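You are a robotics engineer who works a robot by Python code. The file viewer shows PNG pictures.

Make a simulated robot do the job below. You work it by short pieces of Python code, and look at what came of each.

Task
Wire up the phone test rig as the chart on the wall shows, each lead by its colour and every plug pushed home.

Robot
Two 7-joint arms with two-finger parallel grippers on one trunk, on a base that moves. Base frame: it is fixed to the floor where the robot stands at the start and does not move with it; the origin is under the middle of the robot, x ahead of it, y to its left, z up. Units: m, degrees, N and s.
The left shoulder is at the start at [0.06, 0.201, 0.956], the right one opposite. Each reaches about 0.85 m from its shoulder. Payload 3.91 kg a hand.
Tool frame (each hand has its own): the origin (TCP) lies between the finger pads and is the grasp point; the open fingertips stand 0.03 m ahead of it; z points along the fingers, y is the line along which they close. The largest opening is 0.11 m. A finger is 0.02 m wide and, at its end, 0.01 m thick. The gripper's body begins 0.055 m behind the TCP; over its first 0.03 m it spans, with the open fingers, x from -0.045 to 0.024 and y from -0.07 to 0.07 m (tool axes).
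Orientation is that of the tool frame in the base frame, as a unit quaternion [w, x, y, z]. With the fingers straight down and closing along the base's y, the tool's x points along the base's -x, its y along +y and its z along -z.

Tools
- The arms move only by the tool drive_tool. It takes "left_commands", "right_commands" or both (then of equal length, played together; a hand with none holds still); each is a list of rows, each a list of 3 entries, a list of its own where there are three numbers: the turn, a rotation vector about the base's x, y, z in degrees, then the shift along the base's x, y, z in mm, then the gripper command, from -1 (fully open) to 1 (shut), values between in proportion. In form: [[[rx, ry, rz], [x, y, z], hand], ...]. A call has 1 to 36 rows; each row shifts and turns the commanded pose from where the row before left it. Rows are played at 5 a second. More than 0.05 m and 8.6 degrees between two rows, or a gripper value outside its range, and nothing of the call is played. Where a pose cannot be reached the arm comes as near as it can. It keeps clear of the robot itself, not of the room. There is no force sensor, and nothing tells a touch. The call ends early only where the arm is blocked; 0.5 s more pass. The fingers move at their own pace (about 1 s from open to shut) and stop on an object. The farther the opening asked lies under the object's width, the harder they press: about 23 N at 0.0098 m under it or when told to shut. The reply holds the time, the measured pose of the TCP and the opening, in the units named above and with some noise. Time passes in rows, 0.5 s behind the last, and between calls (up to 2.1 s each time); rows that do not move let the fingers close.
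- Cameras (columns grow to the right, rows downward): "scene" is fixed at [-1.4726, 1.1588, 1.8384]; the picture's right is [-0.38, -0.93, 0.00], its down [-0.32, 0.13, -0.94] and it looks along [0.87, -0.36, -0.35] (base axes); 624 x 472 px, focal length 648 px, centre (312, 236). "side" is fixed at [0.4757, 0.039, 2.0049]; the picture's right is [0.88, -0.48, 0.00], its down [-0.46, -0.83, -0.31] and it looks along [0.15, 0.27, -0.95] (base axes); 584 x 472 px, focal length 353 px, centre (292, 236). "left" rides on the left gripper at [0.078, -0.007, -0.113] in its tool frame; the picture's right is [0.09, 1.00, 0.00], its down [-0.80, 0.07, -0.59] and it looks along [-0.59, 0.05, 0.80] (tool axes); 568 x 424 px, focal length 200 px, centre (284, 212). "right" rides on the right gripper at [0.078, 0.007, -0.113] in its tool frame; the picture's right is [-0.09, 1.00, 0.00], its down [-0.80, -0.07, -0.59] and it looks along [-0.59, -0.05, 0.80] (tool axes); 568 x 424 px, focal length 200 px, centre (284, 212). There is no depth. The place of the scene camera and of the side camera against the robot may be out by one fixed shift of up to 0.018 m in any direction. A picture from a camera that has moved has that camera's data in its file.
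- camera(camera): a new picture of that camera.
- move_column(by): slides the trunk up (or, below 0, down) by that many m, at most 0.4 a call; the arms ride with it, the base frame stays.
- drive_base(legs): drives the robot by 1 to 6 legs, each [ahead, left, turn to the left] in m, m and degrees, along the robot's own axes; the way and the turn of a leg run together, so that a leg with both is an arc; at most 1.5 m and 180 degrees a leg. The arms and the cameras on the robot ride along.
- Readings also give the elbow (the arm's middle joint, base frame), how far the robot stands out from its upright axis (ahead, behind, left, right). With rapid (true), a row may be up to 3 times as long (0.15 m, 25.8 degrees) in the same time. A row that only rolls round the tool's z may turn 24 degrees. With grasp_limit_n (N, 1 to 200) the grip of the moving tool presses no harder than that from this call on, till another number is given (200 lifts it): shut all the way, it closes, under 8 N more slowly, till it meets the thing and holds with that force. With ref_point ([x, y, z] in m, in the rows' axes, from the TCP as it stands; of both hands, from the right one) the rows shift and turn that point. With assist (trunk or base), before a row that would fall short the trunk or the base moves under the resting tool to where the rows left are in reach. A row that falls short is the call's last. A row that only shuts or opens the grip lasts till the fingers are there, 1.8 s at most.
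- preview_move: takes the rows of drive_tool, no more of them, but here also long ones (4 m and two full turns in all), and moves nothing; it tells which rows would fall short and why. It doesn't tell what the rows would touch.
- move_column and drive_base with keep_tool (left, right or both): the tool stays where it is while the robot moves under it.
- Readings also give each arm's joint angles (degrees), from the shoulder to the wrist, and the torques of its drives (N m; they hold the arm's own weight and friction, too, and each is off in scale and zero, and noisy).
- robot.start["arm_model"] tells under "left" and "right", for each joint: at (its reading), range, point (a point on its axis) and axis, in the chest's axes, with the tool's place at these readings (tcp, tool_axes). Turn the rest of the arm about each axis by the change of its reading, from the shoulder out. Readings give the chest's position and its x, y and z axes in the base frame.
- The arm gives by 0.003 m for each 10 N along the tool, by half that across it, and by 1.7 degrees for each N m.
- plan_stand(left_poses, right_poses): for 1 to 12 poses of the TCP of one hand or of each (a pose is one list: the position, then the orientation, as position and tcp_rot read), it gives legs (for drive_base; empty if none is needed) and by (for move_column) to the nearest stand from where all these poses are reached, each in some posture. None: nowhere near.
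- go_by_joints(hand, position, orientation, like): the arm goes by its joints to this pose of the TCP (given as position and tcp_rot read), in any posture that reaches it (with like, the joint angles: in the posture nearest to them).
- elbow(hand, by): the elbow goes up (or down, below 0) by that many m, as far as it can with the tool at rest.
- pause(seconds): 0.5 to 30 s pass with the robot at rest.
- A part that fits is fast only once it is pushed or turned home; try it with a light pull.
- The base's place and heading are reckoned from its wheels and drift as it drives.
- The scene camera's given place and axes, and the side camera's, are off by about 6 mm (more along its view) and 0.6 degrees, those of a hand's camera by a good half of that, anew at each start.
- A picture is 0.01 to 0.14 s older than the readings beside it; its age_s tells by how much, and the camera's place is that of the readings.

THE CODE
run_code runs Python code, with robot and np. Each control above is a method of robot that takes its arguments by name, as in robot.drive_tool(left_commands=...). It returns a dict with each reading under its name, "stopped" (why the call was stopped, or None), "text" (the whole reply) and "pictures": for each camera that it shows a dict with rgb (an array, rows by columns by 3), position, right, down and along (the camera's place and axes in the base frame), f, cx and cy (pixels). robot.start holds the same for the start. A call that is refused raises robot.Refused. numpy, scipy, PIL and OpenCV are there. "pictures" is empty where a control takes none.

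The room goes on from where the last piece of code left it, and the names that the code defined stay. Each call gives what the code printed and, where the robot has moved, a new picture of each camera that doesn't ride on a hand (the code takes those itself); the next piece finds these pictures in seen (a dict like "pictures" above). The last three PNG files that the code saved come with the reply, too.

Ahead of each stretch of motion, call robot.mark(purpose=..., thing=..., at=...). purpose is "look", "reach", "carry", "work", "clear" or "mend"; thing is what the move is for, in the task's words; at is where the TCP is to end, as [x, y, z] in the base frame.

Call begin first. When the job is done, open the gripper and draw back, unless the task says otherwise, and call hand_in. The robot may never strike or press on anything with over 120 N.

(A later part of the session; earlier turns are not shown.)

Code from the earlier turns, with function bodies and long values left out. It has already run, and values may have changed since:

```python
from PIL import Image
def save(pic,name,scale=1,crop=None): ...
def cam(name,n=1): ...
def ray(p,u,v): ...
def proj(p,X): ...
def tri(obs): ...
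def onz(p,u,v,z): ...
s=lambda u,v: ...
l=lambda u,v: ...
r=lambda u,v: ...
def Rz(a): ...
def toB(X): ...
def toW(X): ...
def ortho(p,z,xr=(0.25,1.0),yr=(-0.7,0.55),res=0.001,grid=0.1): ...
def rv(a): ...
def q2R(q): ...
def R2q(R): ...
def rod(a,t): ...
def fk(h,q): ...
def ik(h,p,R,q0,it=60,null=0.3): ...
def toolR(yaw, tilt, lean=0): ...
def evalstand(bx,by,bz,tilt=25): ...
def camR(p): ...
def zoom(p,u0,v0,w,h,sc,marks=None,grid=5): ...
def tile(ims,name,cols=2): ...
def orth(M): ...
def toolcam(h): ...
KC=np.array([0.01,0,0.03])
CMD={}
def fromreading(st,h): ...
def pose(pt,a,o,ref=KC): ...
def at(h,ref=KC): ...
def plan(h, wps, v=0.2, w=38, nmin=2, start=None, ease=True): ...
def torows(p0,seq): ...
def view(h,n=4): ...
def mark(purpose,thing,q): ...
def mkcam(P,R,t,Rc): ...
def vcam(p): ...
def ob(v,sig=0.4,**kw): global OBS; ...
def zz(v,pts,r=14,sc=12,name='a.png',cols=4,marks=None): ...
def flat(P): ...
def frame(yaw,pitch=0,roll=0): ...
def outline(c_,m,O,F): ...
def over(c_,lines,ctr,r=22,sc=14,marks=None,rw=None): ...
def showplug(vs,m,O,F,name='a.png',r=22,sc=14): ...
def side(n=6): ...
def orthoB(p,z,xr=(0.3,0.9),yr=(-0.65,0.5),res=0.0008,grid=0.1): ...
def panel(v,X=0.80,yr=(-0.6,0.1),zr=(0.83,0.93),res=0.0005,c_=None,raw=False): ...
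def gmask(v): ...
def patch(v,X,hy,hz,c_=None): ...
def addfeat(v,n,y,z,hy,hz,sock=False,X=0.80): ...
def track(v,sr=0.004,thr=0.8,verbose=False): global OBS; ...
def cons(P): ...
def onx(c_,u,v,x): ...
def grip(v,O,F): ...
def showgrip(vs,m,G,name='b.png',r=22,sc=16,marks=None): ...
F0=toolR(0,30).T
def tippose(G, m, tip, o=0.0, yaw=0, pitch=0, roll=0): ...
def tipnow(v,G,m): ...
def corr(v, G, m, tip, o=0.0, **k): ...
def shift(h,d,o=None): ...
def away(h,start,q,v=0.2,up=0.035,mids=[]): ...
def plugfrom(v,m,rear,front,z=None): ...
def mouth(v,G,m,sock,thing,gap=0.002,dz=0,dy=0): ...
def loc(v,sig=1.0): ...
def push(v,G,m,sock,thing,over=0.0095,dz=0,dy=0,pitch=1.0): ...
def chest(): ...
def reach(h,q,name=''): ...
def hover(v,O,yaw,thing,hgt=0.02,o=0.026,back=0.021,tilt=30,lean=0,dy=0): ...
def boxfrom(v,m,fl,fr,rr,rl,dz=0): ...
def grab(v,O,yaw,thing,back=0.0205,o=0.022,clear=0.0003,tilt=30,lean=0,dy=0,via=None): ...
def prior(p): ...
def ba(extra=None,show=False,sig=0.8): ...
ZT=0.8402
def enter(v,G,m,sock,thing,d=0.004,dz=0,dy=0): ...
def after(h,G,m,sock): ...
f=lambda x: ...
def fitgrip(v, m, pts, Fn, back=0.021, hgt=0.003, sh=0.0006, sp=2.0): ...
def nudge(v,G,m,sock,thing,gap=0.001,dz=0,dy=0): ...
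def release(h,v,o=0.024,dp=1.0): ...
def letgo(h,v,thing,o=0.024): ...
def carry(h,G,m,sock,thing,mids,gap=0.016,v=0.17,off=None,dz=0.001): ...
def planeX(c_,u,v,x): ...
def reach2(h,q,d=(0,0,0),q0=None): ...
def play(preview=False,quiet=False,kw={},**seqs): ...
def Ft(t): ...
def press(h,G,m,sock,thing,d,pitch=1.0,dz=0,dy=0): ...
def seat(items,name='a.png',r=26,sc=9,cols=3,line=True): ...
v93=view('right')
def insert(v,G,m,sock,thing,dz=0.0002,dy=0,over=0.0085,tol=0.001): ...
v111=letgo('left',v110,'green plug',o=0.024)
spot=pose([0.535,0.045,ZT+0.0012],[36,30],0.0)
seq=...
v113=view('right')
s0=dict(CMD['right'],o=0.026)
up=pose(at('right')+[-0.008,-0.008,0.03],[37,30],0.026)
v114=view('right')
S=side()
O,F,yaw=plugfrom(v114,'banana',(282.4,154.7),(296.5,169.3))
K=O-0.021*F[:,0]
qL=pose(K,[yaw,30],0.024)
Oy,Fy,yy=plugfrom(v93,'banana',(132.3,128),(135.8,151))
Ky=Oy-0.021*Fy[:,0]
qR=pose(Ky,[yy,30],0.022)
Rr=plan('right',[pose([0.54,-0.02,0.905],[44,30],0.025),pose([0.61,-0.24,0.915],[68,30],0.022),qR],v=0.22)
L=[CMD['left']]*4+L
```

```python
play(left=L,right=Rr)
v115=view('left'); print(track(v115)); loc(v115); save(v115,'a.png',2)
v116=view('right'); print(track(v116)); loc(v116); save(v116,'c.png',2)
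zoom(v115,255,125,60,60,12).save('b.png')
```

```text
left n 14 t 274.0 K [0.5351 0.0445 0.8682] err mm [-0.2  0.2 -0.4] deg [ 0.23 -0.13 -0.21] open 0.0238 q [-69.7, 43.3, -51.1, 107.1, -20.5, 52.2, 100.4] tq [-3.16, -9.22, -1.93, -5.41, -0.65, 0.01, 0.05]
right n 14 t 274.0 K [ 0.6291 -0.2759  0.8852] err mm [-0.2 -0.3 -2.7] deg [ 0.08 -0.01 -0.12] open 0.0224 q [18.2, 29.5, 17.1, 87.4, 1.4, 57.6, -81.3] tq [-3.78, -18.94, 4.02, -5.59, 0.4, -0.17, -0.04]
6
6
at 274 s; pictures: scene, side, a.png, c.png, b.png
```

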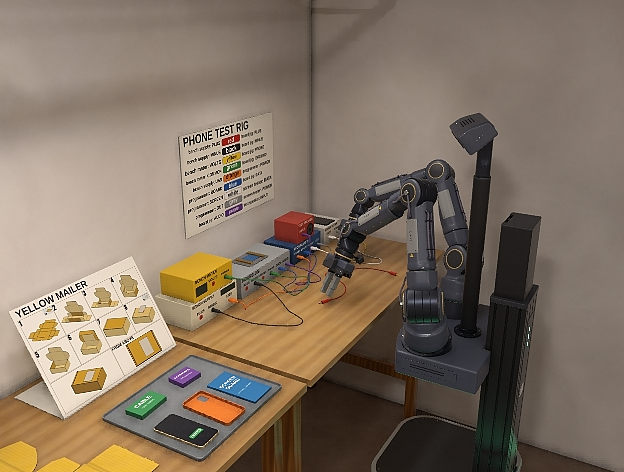

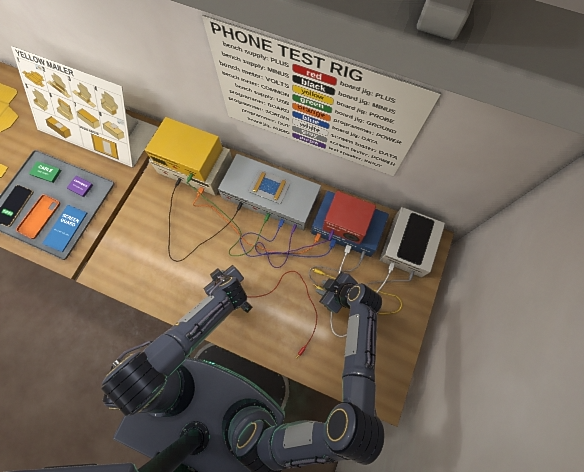

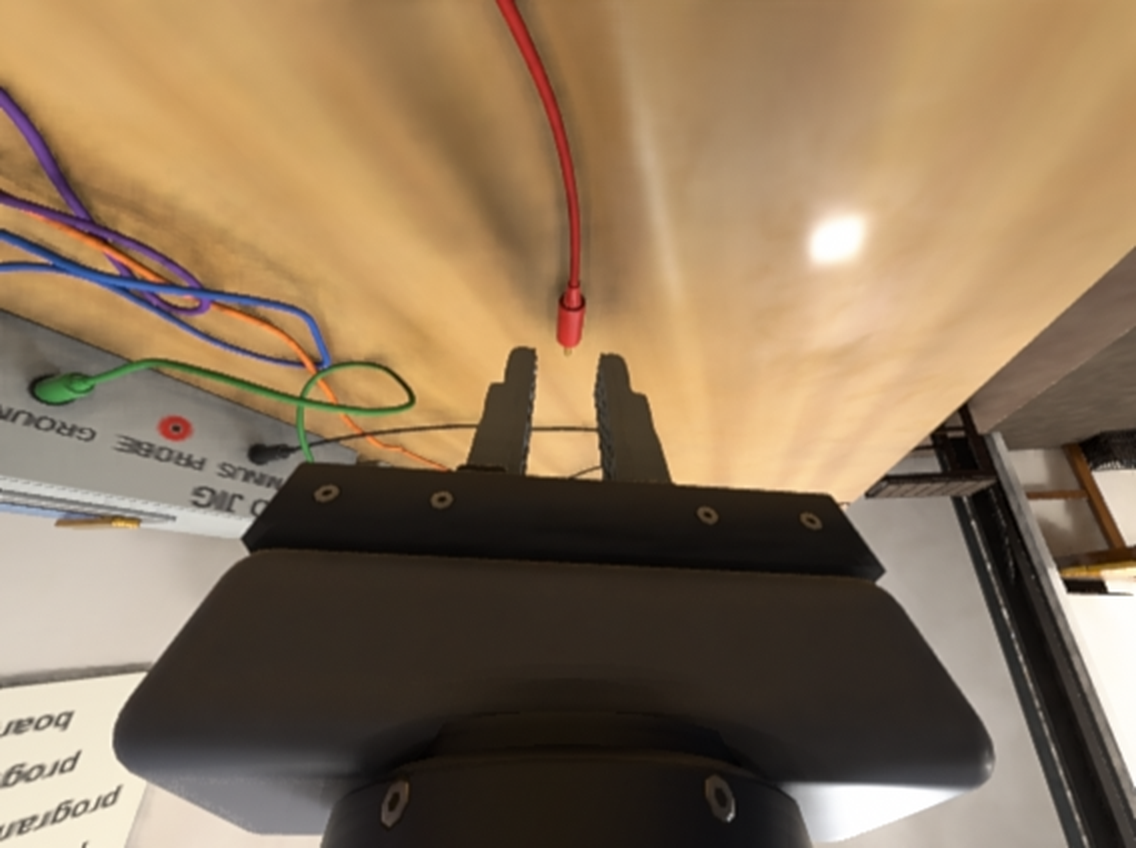

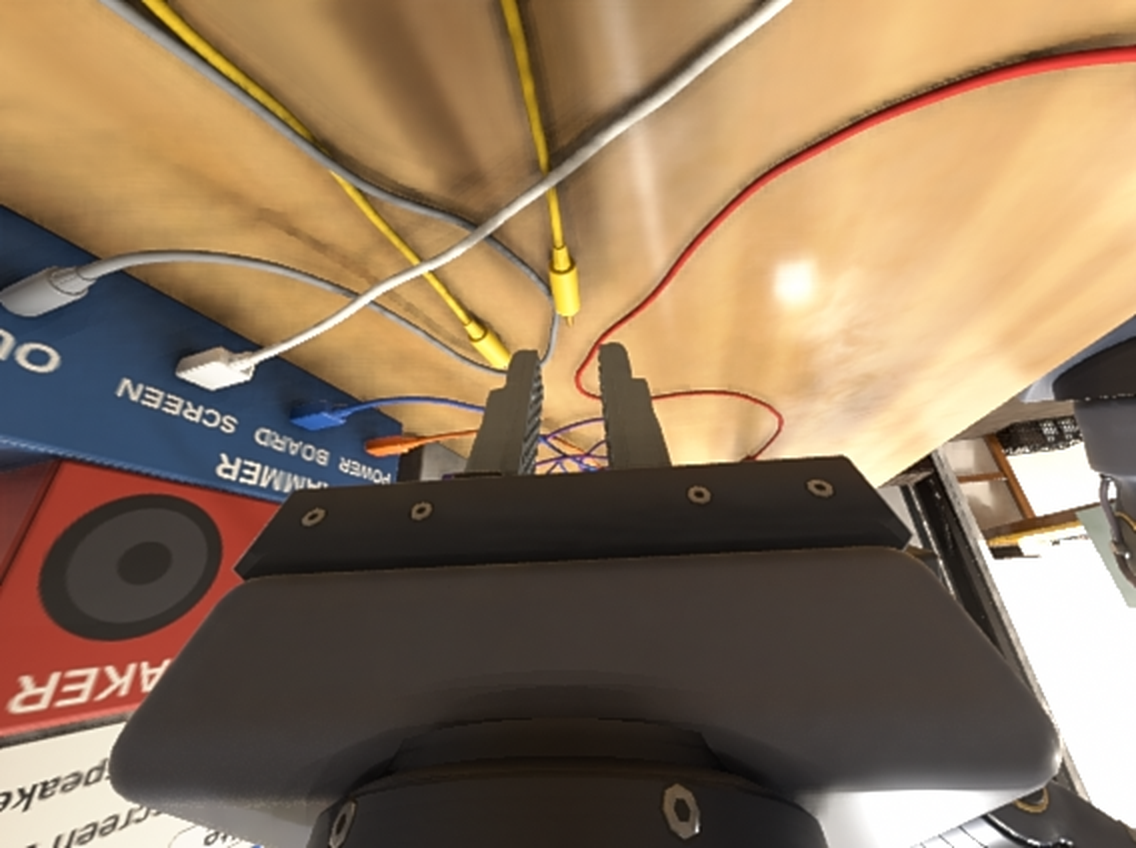

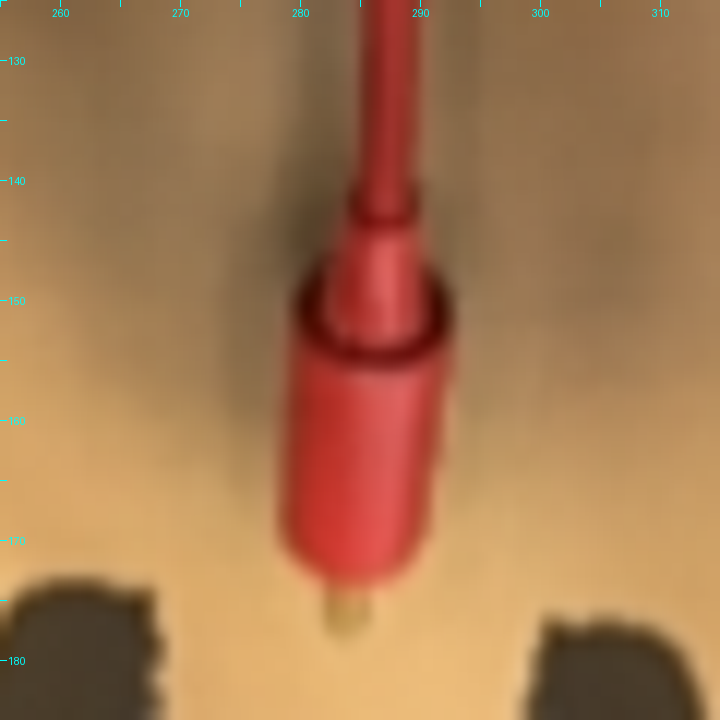

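```python
O,F,yaw=plugfrom(v115,'banana',(286.1,150.8),(284.3,169.2))
v117=grab(v115,O,yaw,'red plug',back=0.021,o=0.024,clear=0.0003)
G=(KC+F0@[0.022,0.0001,0.0046],F0)
showgrip([v117],'banana',G,r=26,sc=16)
seat([(v116,'p_SCREEN','usba'),(v116,'p_BOARD','usba'),(v115,'j_GROUND','banana'),(v115,'j_MINUS','banana')],'c.png',sc=10,r=30,cols=2)
```

```text
len 0.0258 yaw 65.2 O [0.5443 0.0643 0.8457]
left n 5 t 276.2 K [0.5357 0.0469 0.8405] err mm [-1.8 -1.4 -0.9] deg [-0.14 -0.29 -0.45] open 0.0108 q [-67.6, 46.5, -50.1, 108.7, -19.4, 47.6, 102.2] tq [-3.4, -9.28, -1.94, -4.71, -0.44, 0.14, 0.07]
K [0.5352 0.0452 0.8403]
at 276 s; pictures: scene, side, b.png, c.png
```

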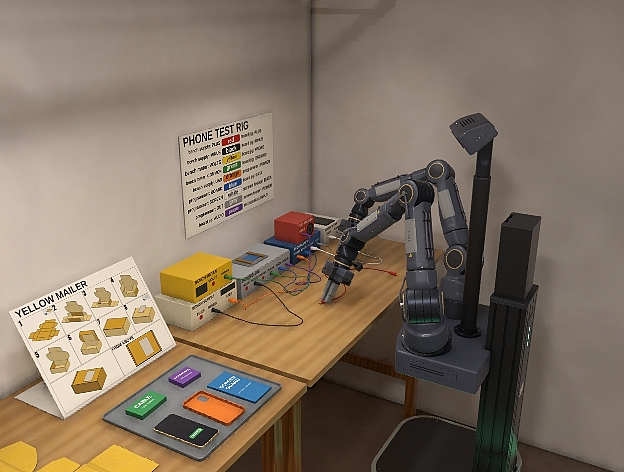

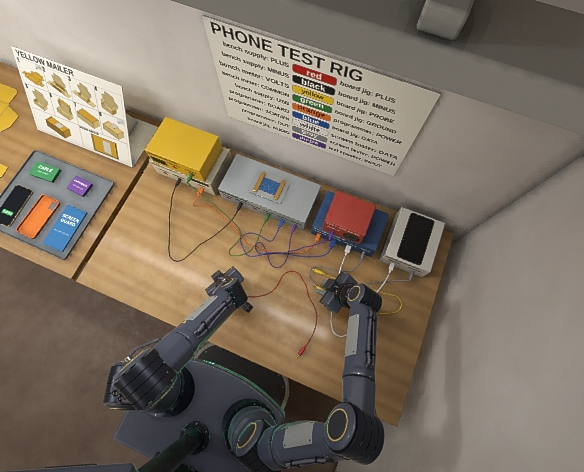

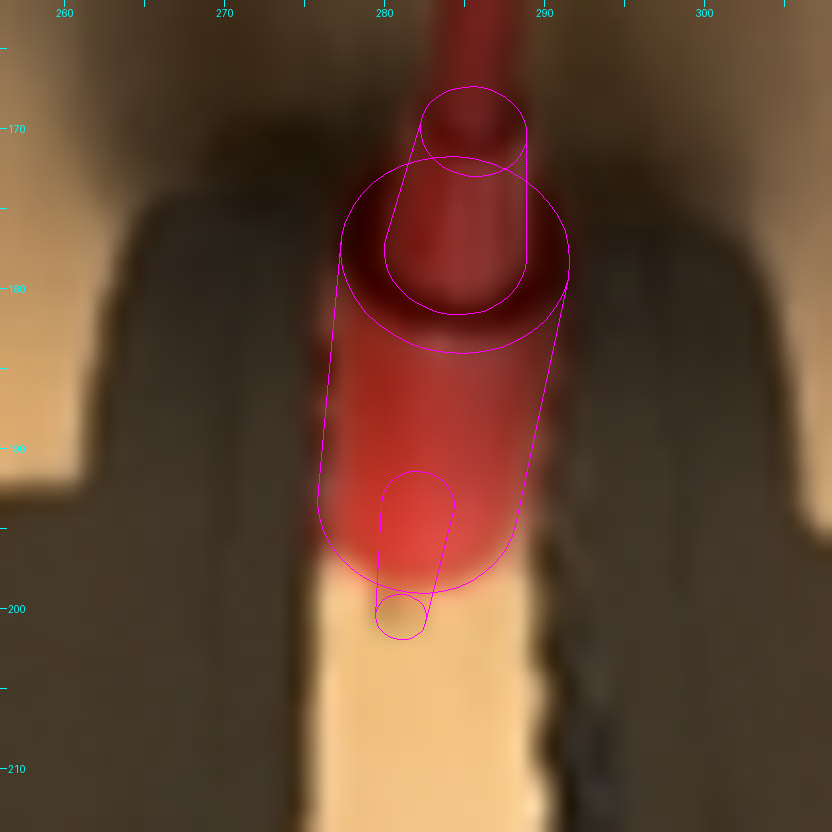

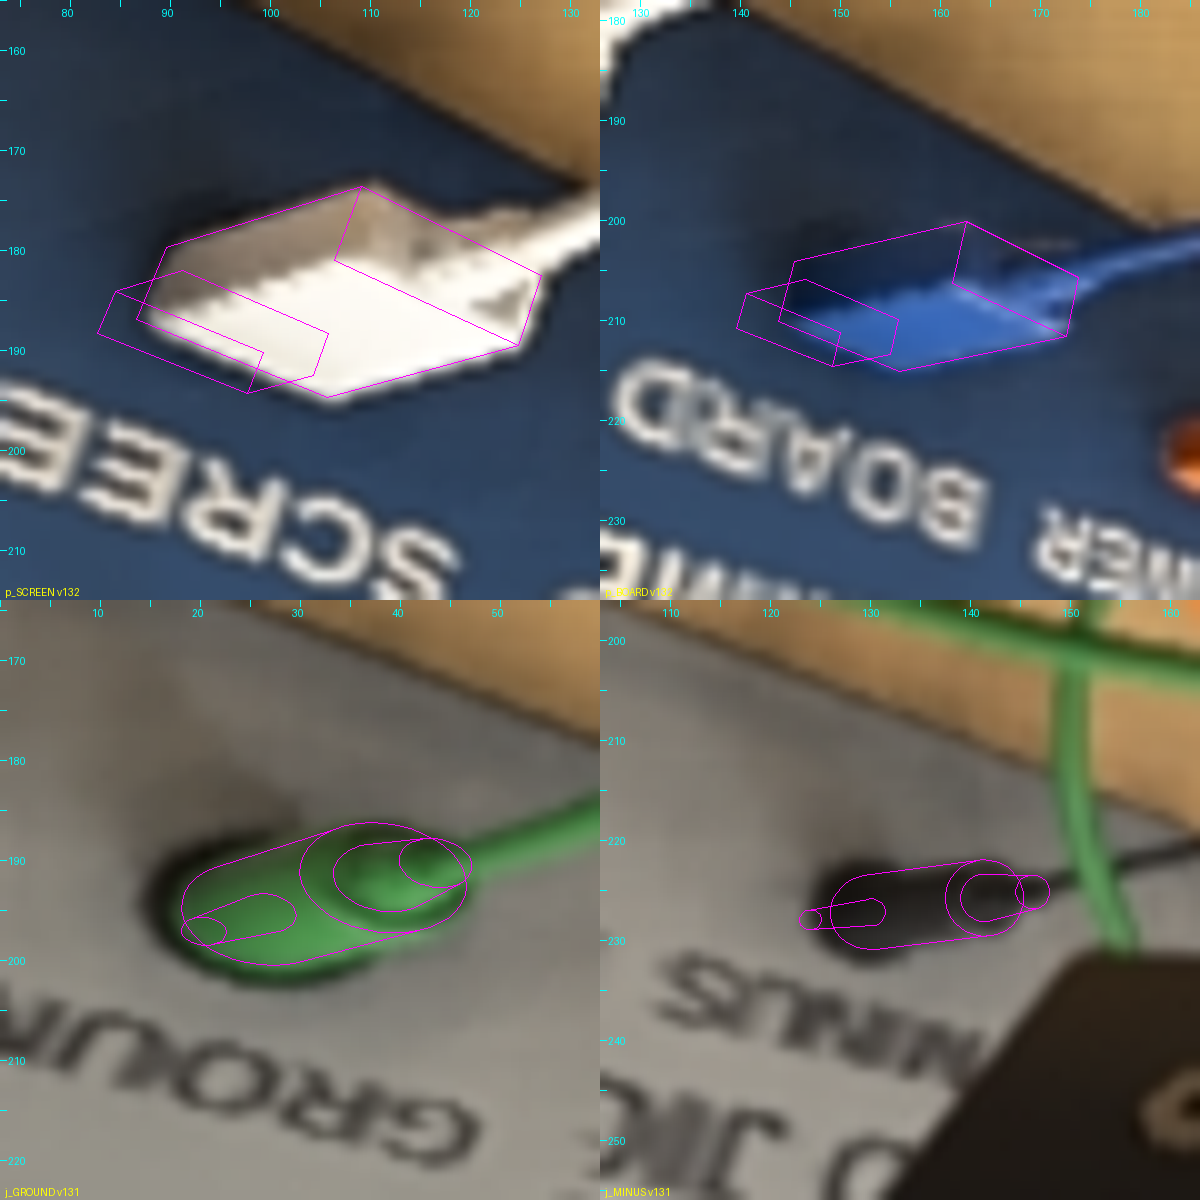

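```python
G=(KC+F0@[0.0218,0.0001,0.0045],F0)
mids=[dict(pose([0.538,0.07,0.885],[63,30],0),v=0.13),pose([0.55,0.24,0.985],[50,30],0),pose([0.63,0.385,0.975],[22,30],0),pose([0.718,0.40,0.905],[4,30],0)]
v118=carry('left',G,'banana','s_PLUS','red plug',mids,off=[-0.001,0.0,0.0],gap=0.014,v=0.2)
S=side(); orthoB(S,ZT+0.006,xr=(0.38,0.82),yr=(-0.4,0.45),res=0.0006,grid=0.05).save('c.png')
```

```text
every row is in reach
left n 18 t 280.9 K [0.7528 0.3982 0.8669] err mm [ 1.5 -0.7  1.5] deg [ 0.12  0.   -0.03] open 0.0108 q [11.9, 42.9, -25.3, 58.2, 19.2, 46.6, -40.0] tq [-6.19, -17.07, -0.23, -7.49, 0.04, -0.43, 0.09]
feats 2 tip-socket mm [-13.2   -0.78   1.28] ang [-0.02 -0.06  0.16]
at 281 s; pictures: scene, side, b.png, a.png, c.png
```

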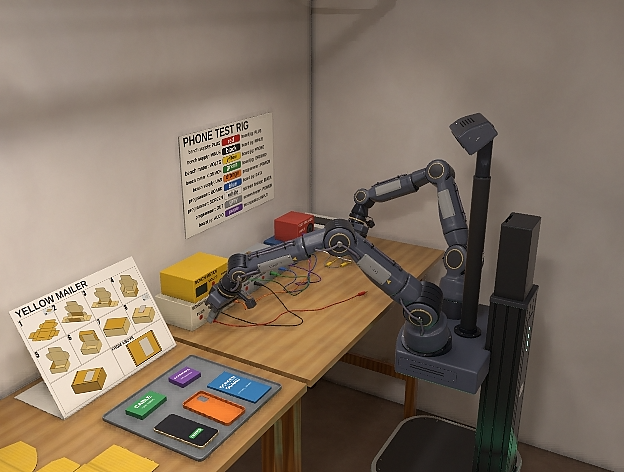

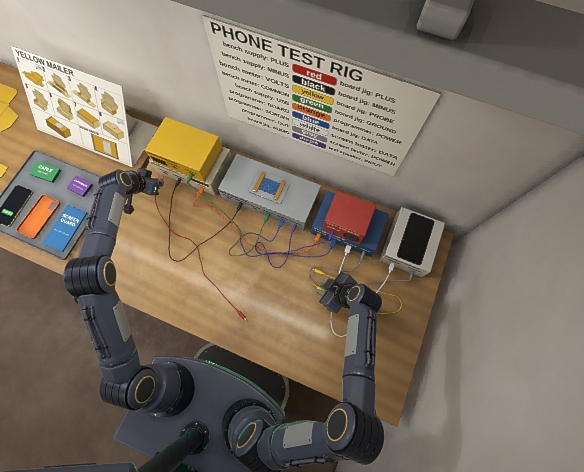

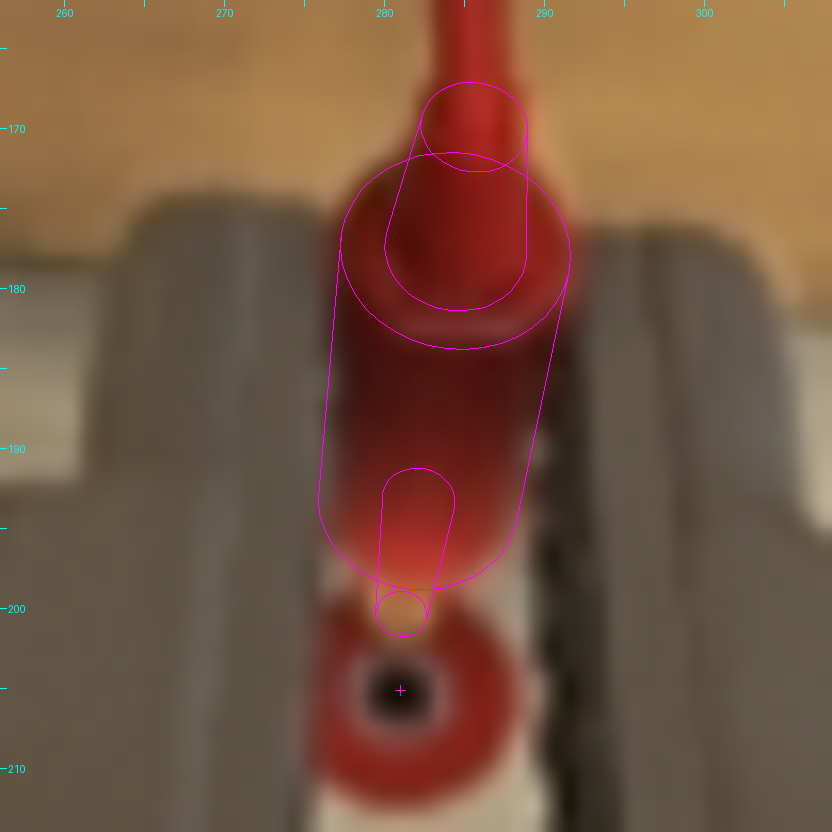

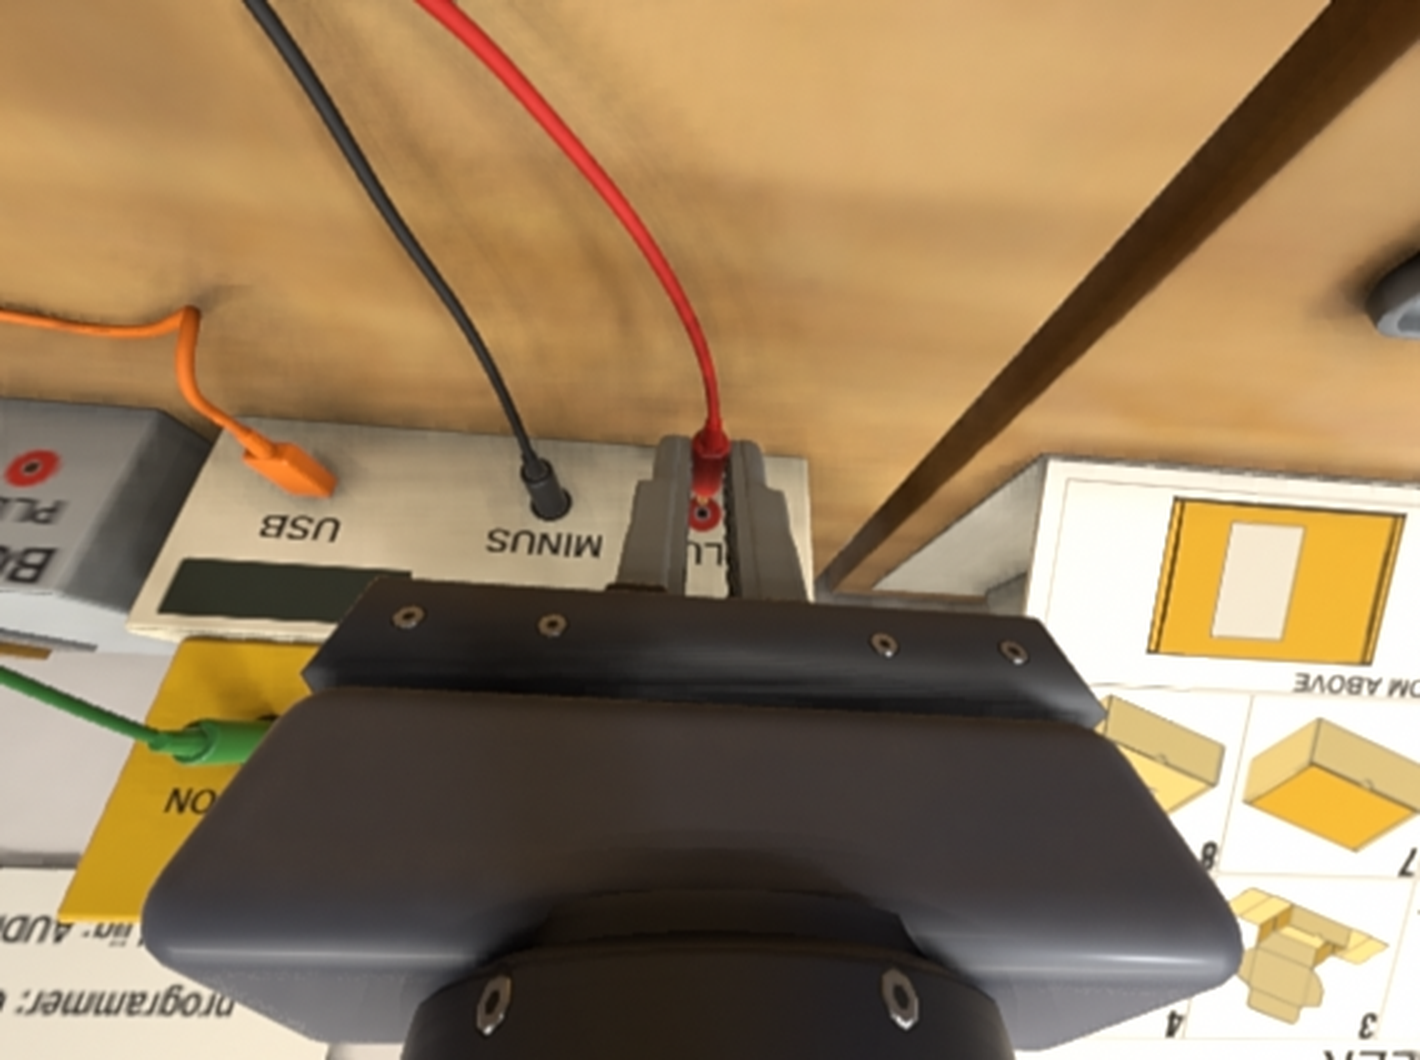

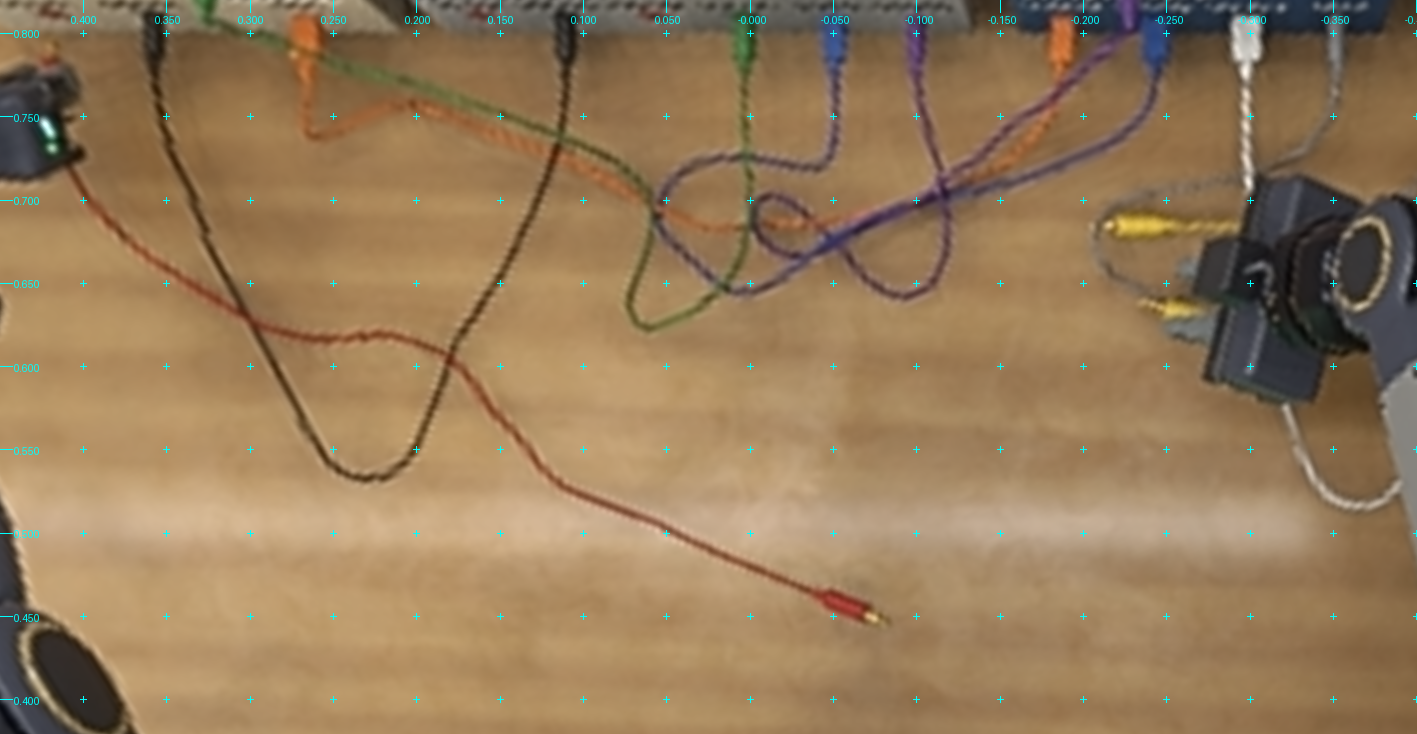

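```python
addfeat(v118,'s_ub',0.248,0.887,0.014,0.006,False,X=0.8016)
addfeat(v118,'s_dr',0.215,0.912,0.006,0.012,False,X=0.8016)
addfeat(v118,'s_mn',0.338,0.887,0.012,0.005,False,X=0.8016)
v119=insert(v118,G,'banana','s_PLUS','red plug',over=0.008,dz=0.0003)
S=side(); orthoB(S,ZT+0.006,xr=(0.38,0.62),yr=(-0.2,0.15),res=0.0003,grid=0.02).save('c.png')
```

```text
left n 3 t 281.8 K [0.763  0.3987 0.8663] err mm [ 0.  -0.9  1.1] deg [ 0.2   0.12 -0.16] open 0.0108 q [12.2, 44.7, -25.3, 54.9, 19.2, 48.0, -39.1] tq [-5.62, -17.32, 0.08, -7.1, 0.17, -0.5, 0.05]
feats 5 tip-socket mm [-3.5  -0.09  0.85] ang [-0.04 -0.12  0.15]
left n 6 t 283.3 K [0.7885 0.3988 0.8658] err mm [-7.5  0.6  1.6] deg [-0.59  1.55 -0.42] open 0.0108 q [13.4, 48.9, -24.8, 47.0, 19.3, 52.3, -37.4] tq [-8.76, -18.75, 1.18, -11.49, 1.15, -3.44, 0.11]
feats 5 rms 0.07 tip-socket mm [14.11 -0.02  0.39] ang [-0.33 -0.53 -0.51] give mm [-7.8 -0.2  1. ]
at 283 s; pictures: scene, side, b.png, c.png
```

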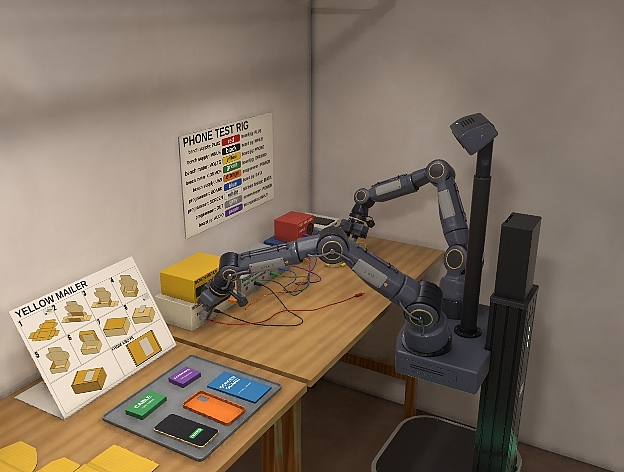

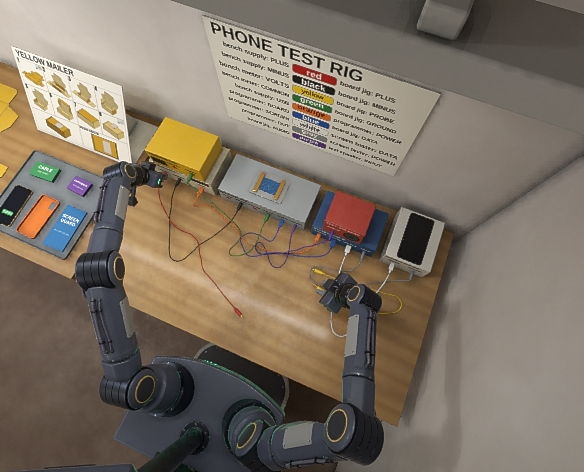

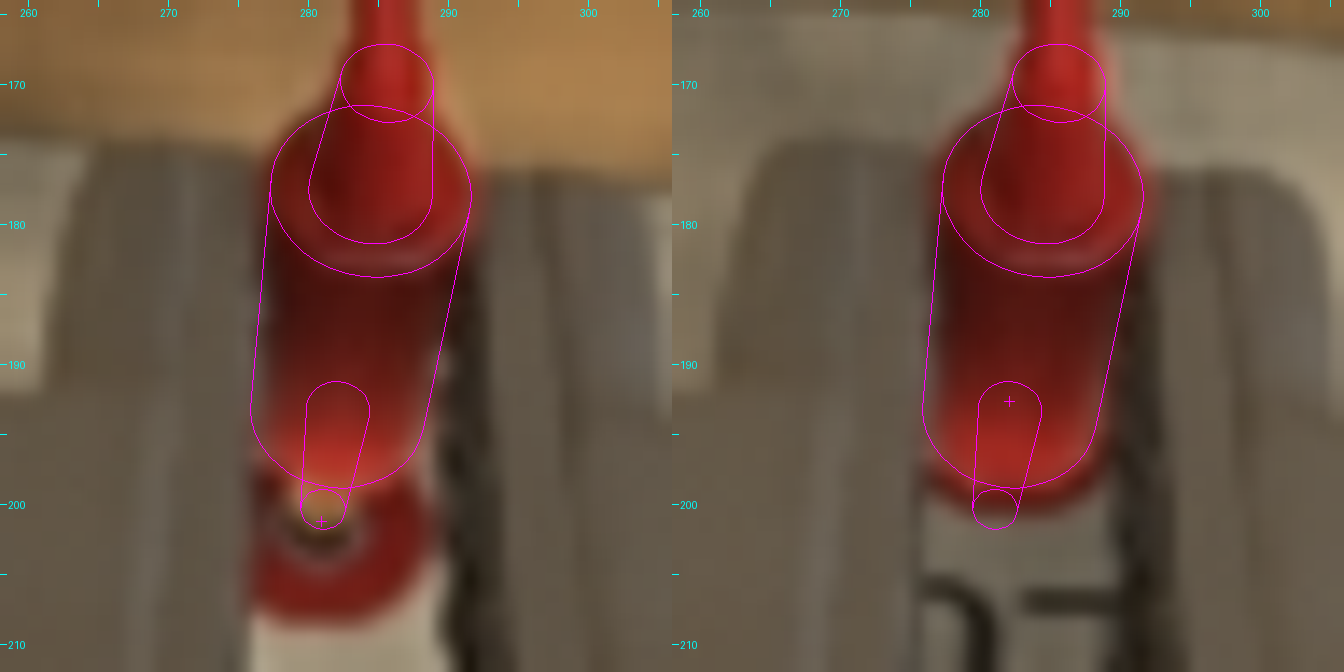

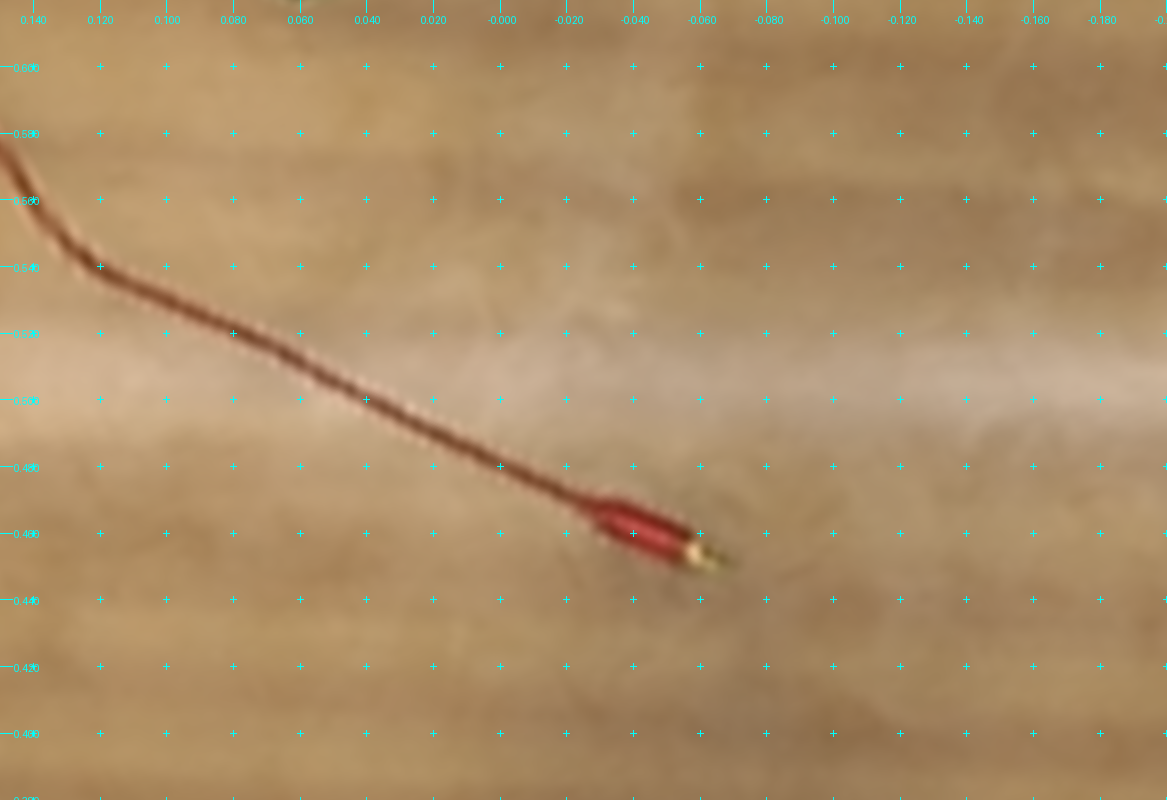

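```python
v120=letgo('left',v119,'red plug',o=0.024)
q=pose([0.4645,-0.041,ZT+0.028],[-115,30],0.024); reach('left',q)
L=away('left',CMD['left'],q,v=0.25,up=0.04,mids=[pose([0.62,0.26,0.95],[-35,30],0.024),pose([0.48,-0.015,0.905],[-106,30],0.024)])
mark('reach','red plug',q)
play(left=L,preview=True); play(left=L)
v121=view('left'); print(track(v121)); loc(v121); save(v121,'a.png',2)
seat([(v120,'s_PLUS','banana')],'b.png',sc=12,r=30,cols=1)
tile([Image.open('b.png').copy(),zoom(v121,255,125,60,60,12)],'b.png',2)
```

```text
left err 0.000 margin 42 [  0.  26.  21. 110.   3.  55. -95.] elbow [0.31 0.23 1.24]
22 every row is in reach
left n 22 t 289.5 K [ 0.4645 -0.041   0.8682] err mm [ 0.1 -2.9  1.5] deg [-0.16  0.13 -0.12] open 0.0246 q [-13.8, 24.7, 3.3, 109.5, 11.2, 56.1, -103.2] tq [-3.48, -9.61, 1.83, -5.61, 0.3, 0.04, 0.04]
0
at 290 s; pictures: scene, side, a.png, b.png
```

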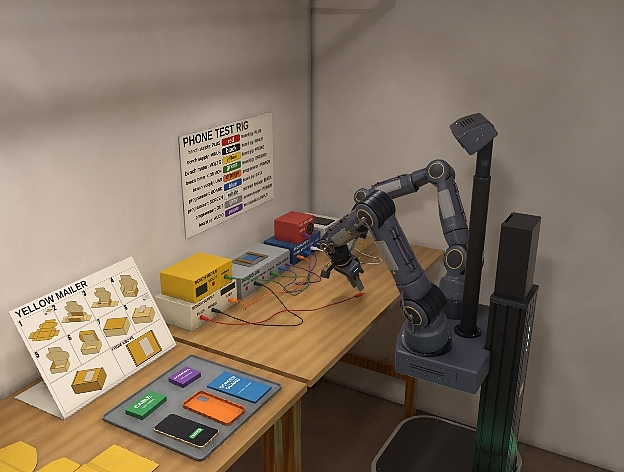

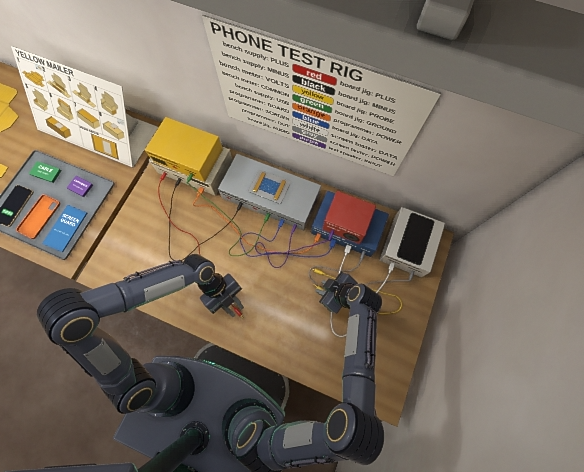

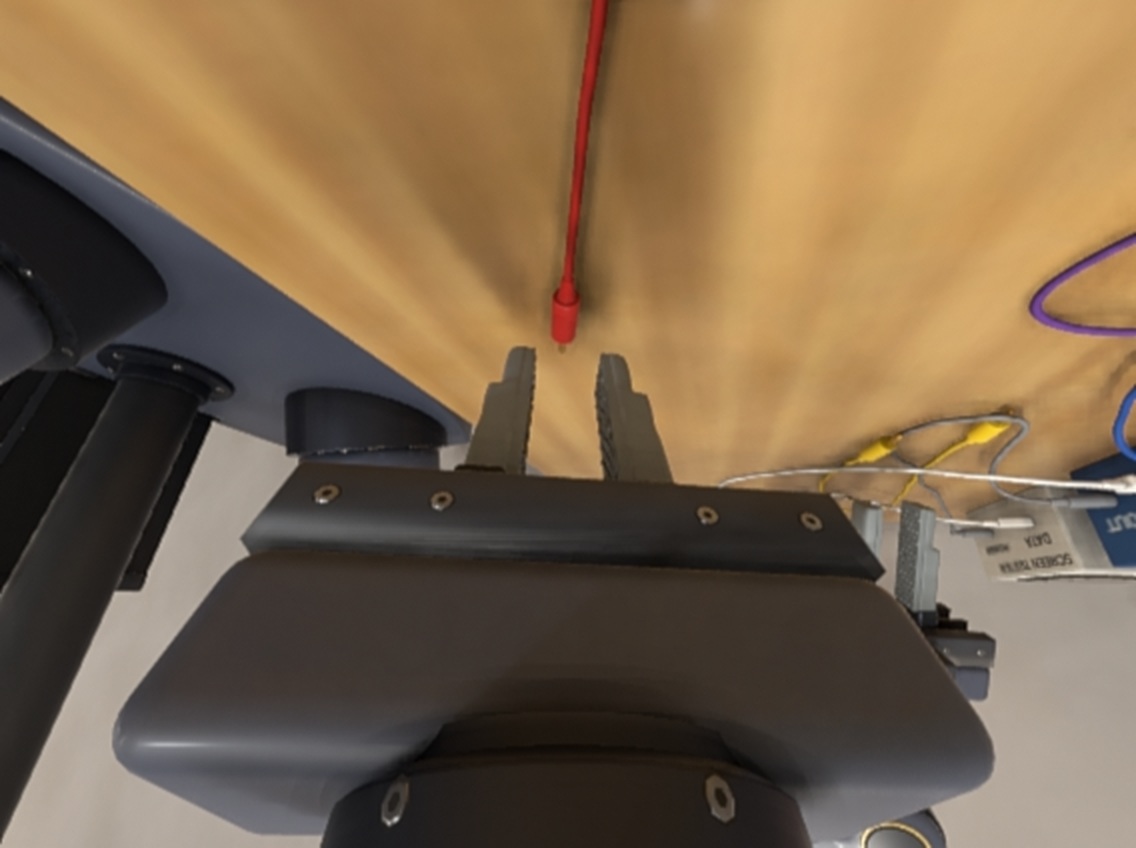

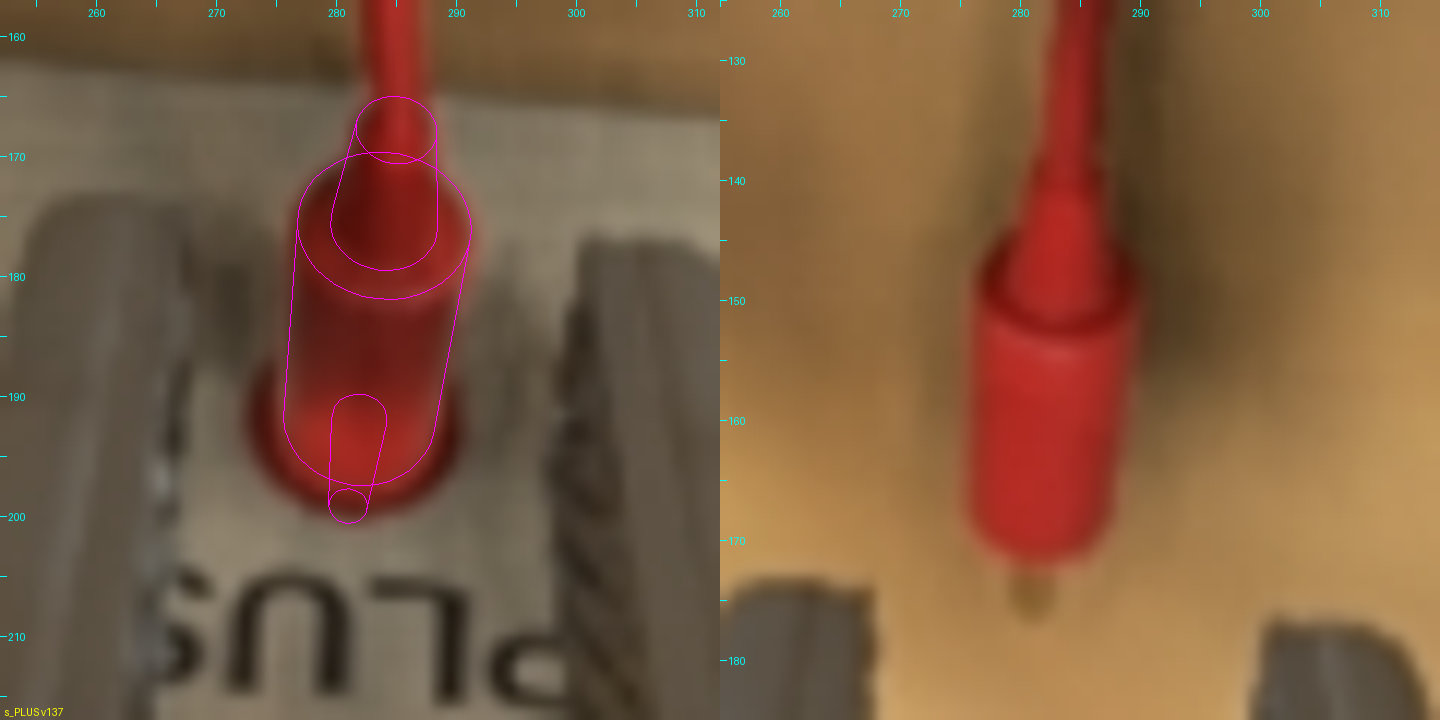

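```python
O,F,yaw=plugfrom(v121,'banana',(283.2,148.9),(281.5,167.6))
v122=grab(v121,O,yaw,'red plug',back=0.021,o=0.024,clear=0.0003)
G=(KC+F0@[0.022,0.0001,0.0046],F0)
showgrip([v122],'banana',G,r=26,sc=16)
save(v111,'a.png',2.5)
S=side()
def ray(c,u,v):
    d=c['along']+c['right']*(u-c['cx'])/c['f']+c['down']*(v-c['cy'])/c['f']; return d/np.linalg.norm(d)
print(S['position'])
orthoB(S,ZT+0.006,xr=(0.6,0.85),yr=(0.0,0.36),res=0.0003,grid=0.02).save('c.png')
```

```text
len 0.0259 yaw -114.3 O [ 0.4529 -0.0633  0.8457]
left n 5 t 291.3 K [ 0.4616 -0.0428  0.8391] err mm [ 0.5 -0.2  1.2] deg [ 0.06  0.05 -0.32] open 0.011 q [-12.3, 27.5, 3.4, 112.2, 11.6, 50.7, -105.2] tq [-3.65, -9.79, 1.86, -3.93, 0.17, 0.3, 0.08]
K [ 0.4626 -0.042   0.8397]
[ 0.414  -0.2509  2.0049]
at 291 s; pictures: scene, side, b.png, a.png, c.png
```

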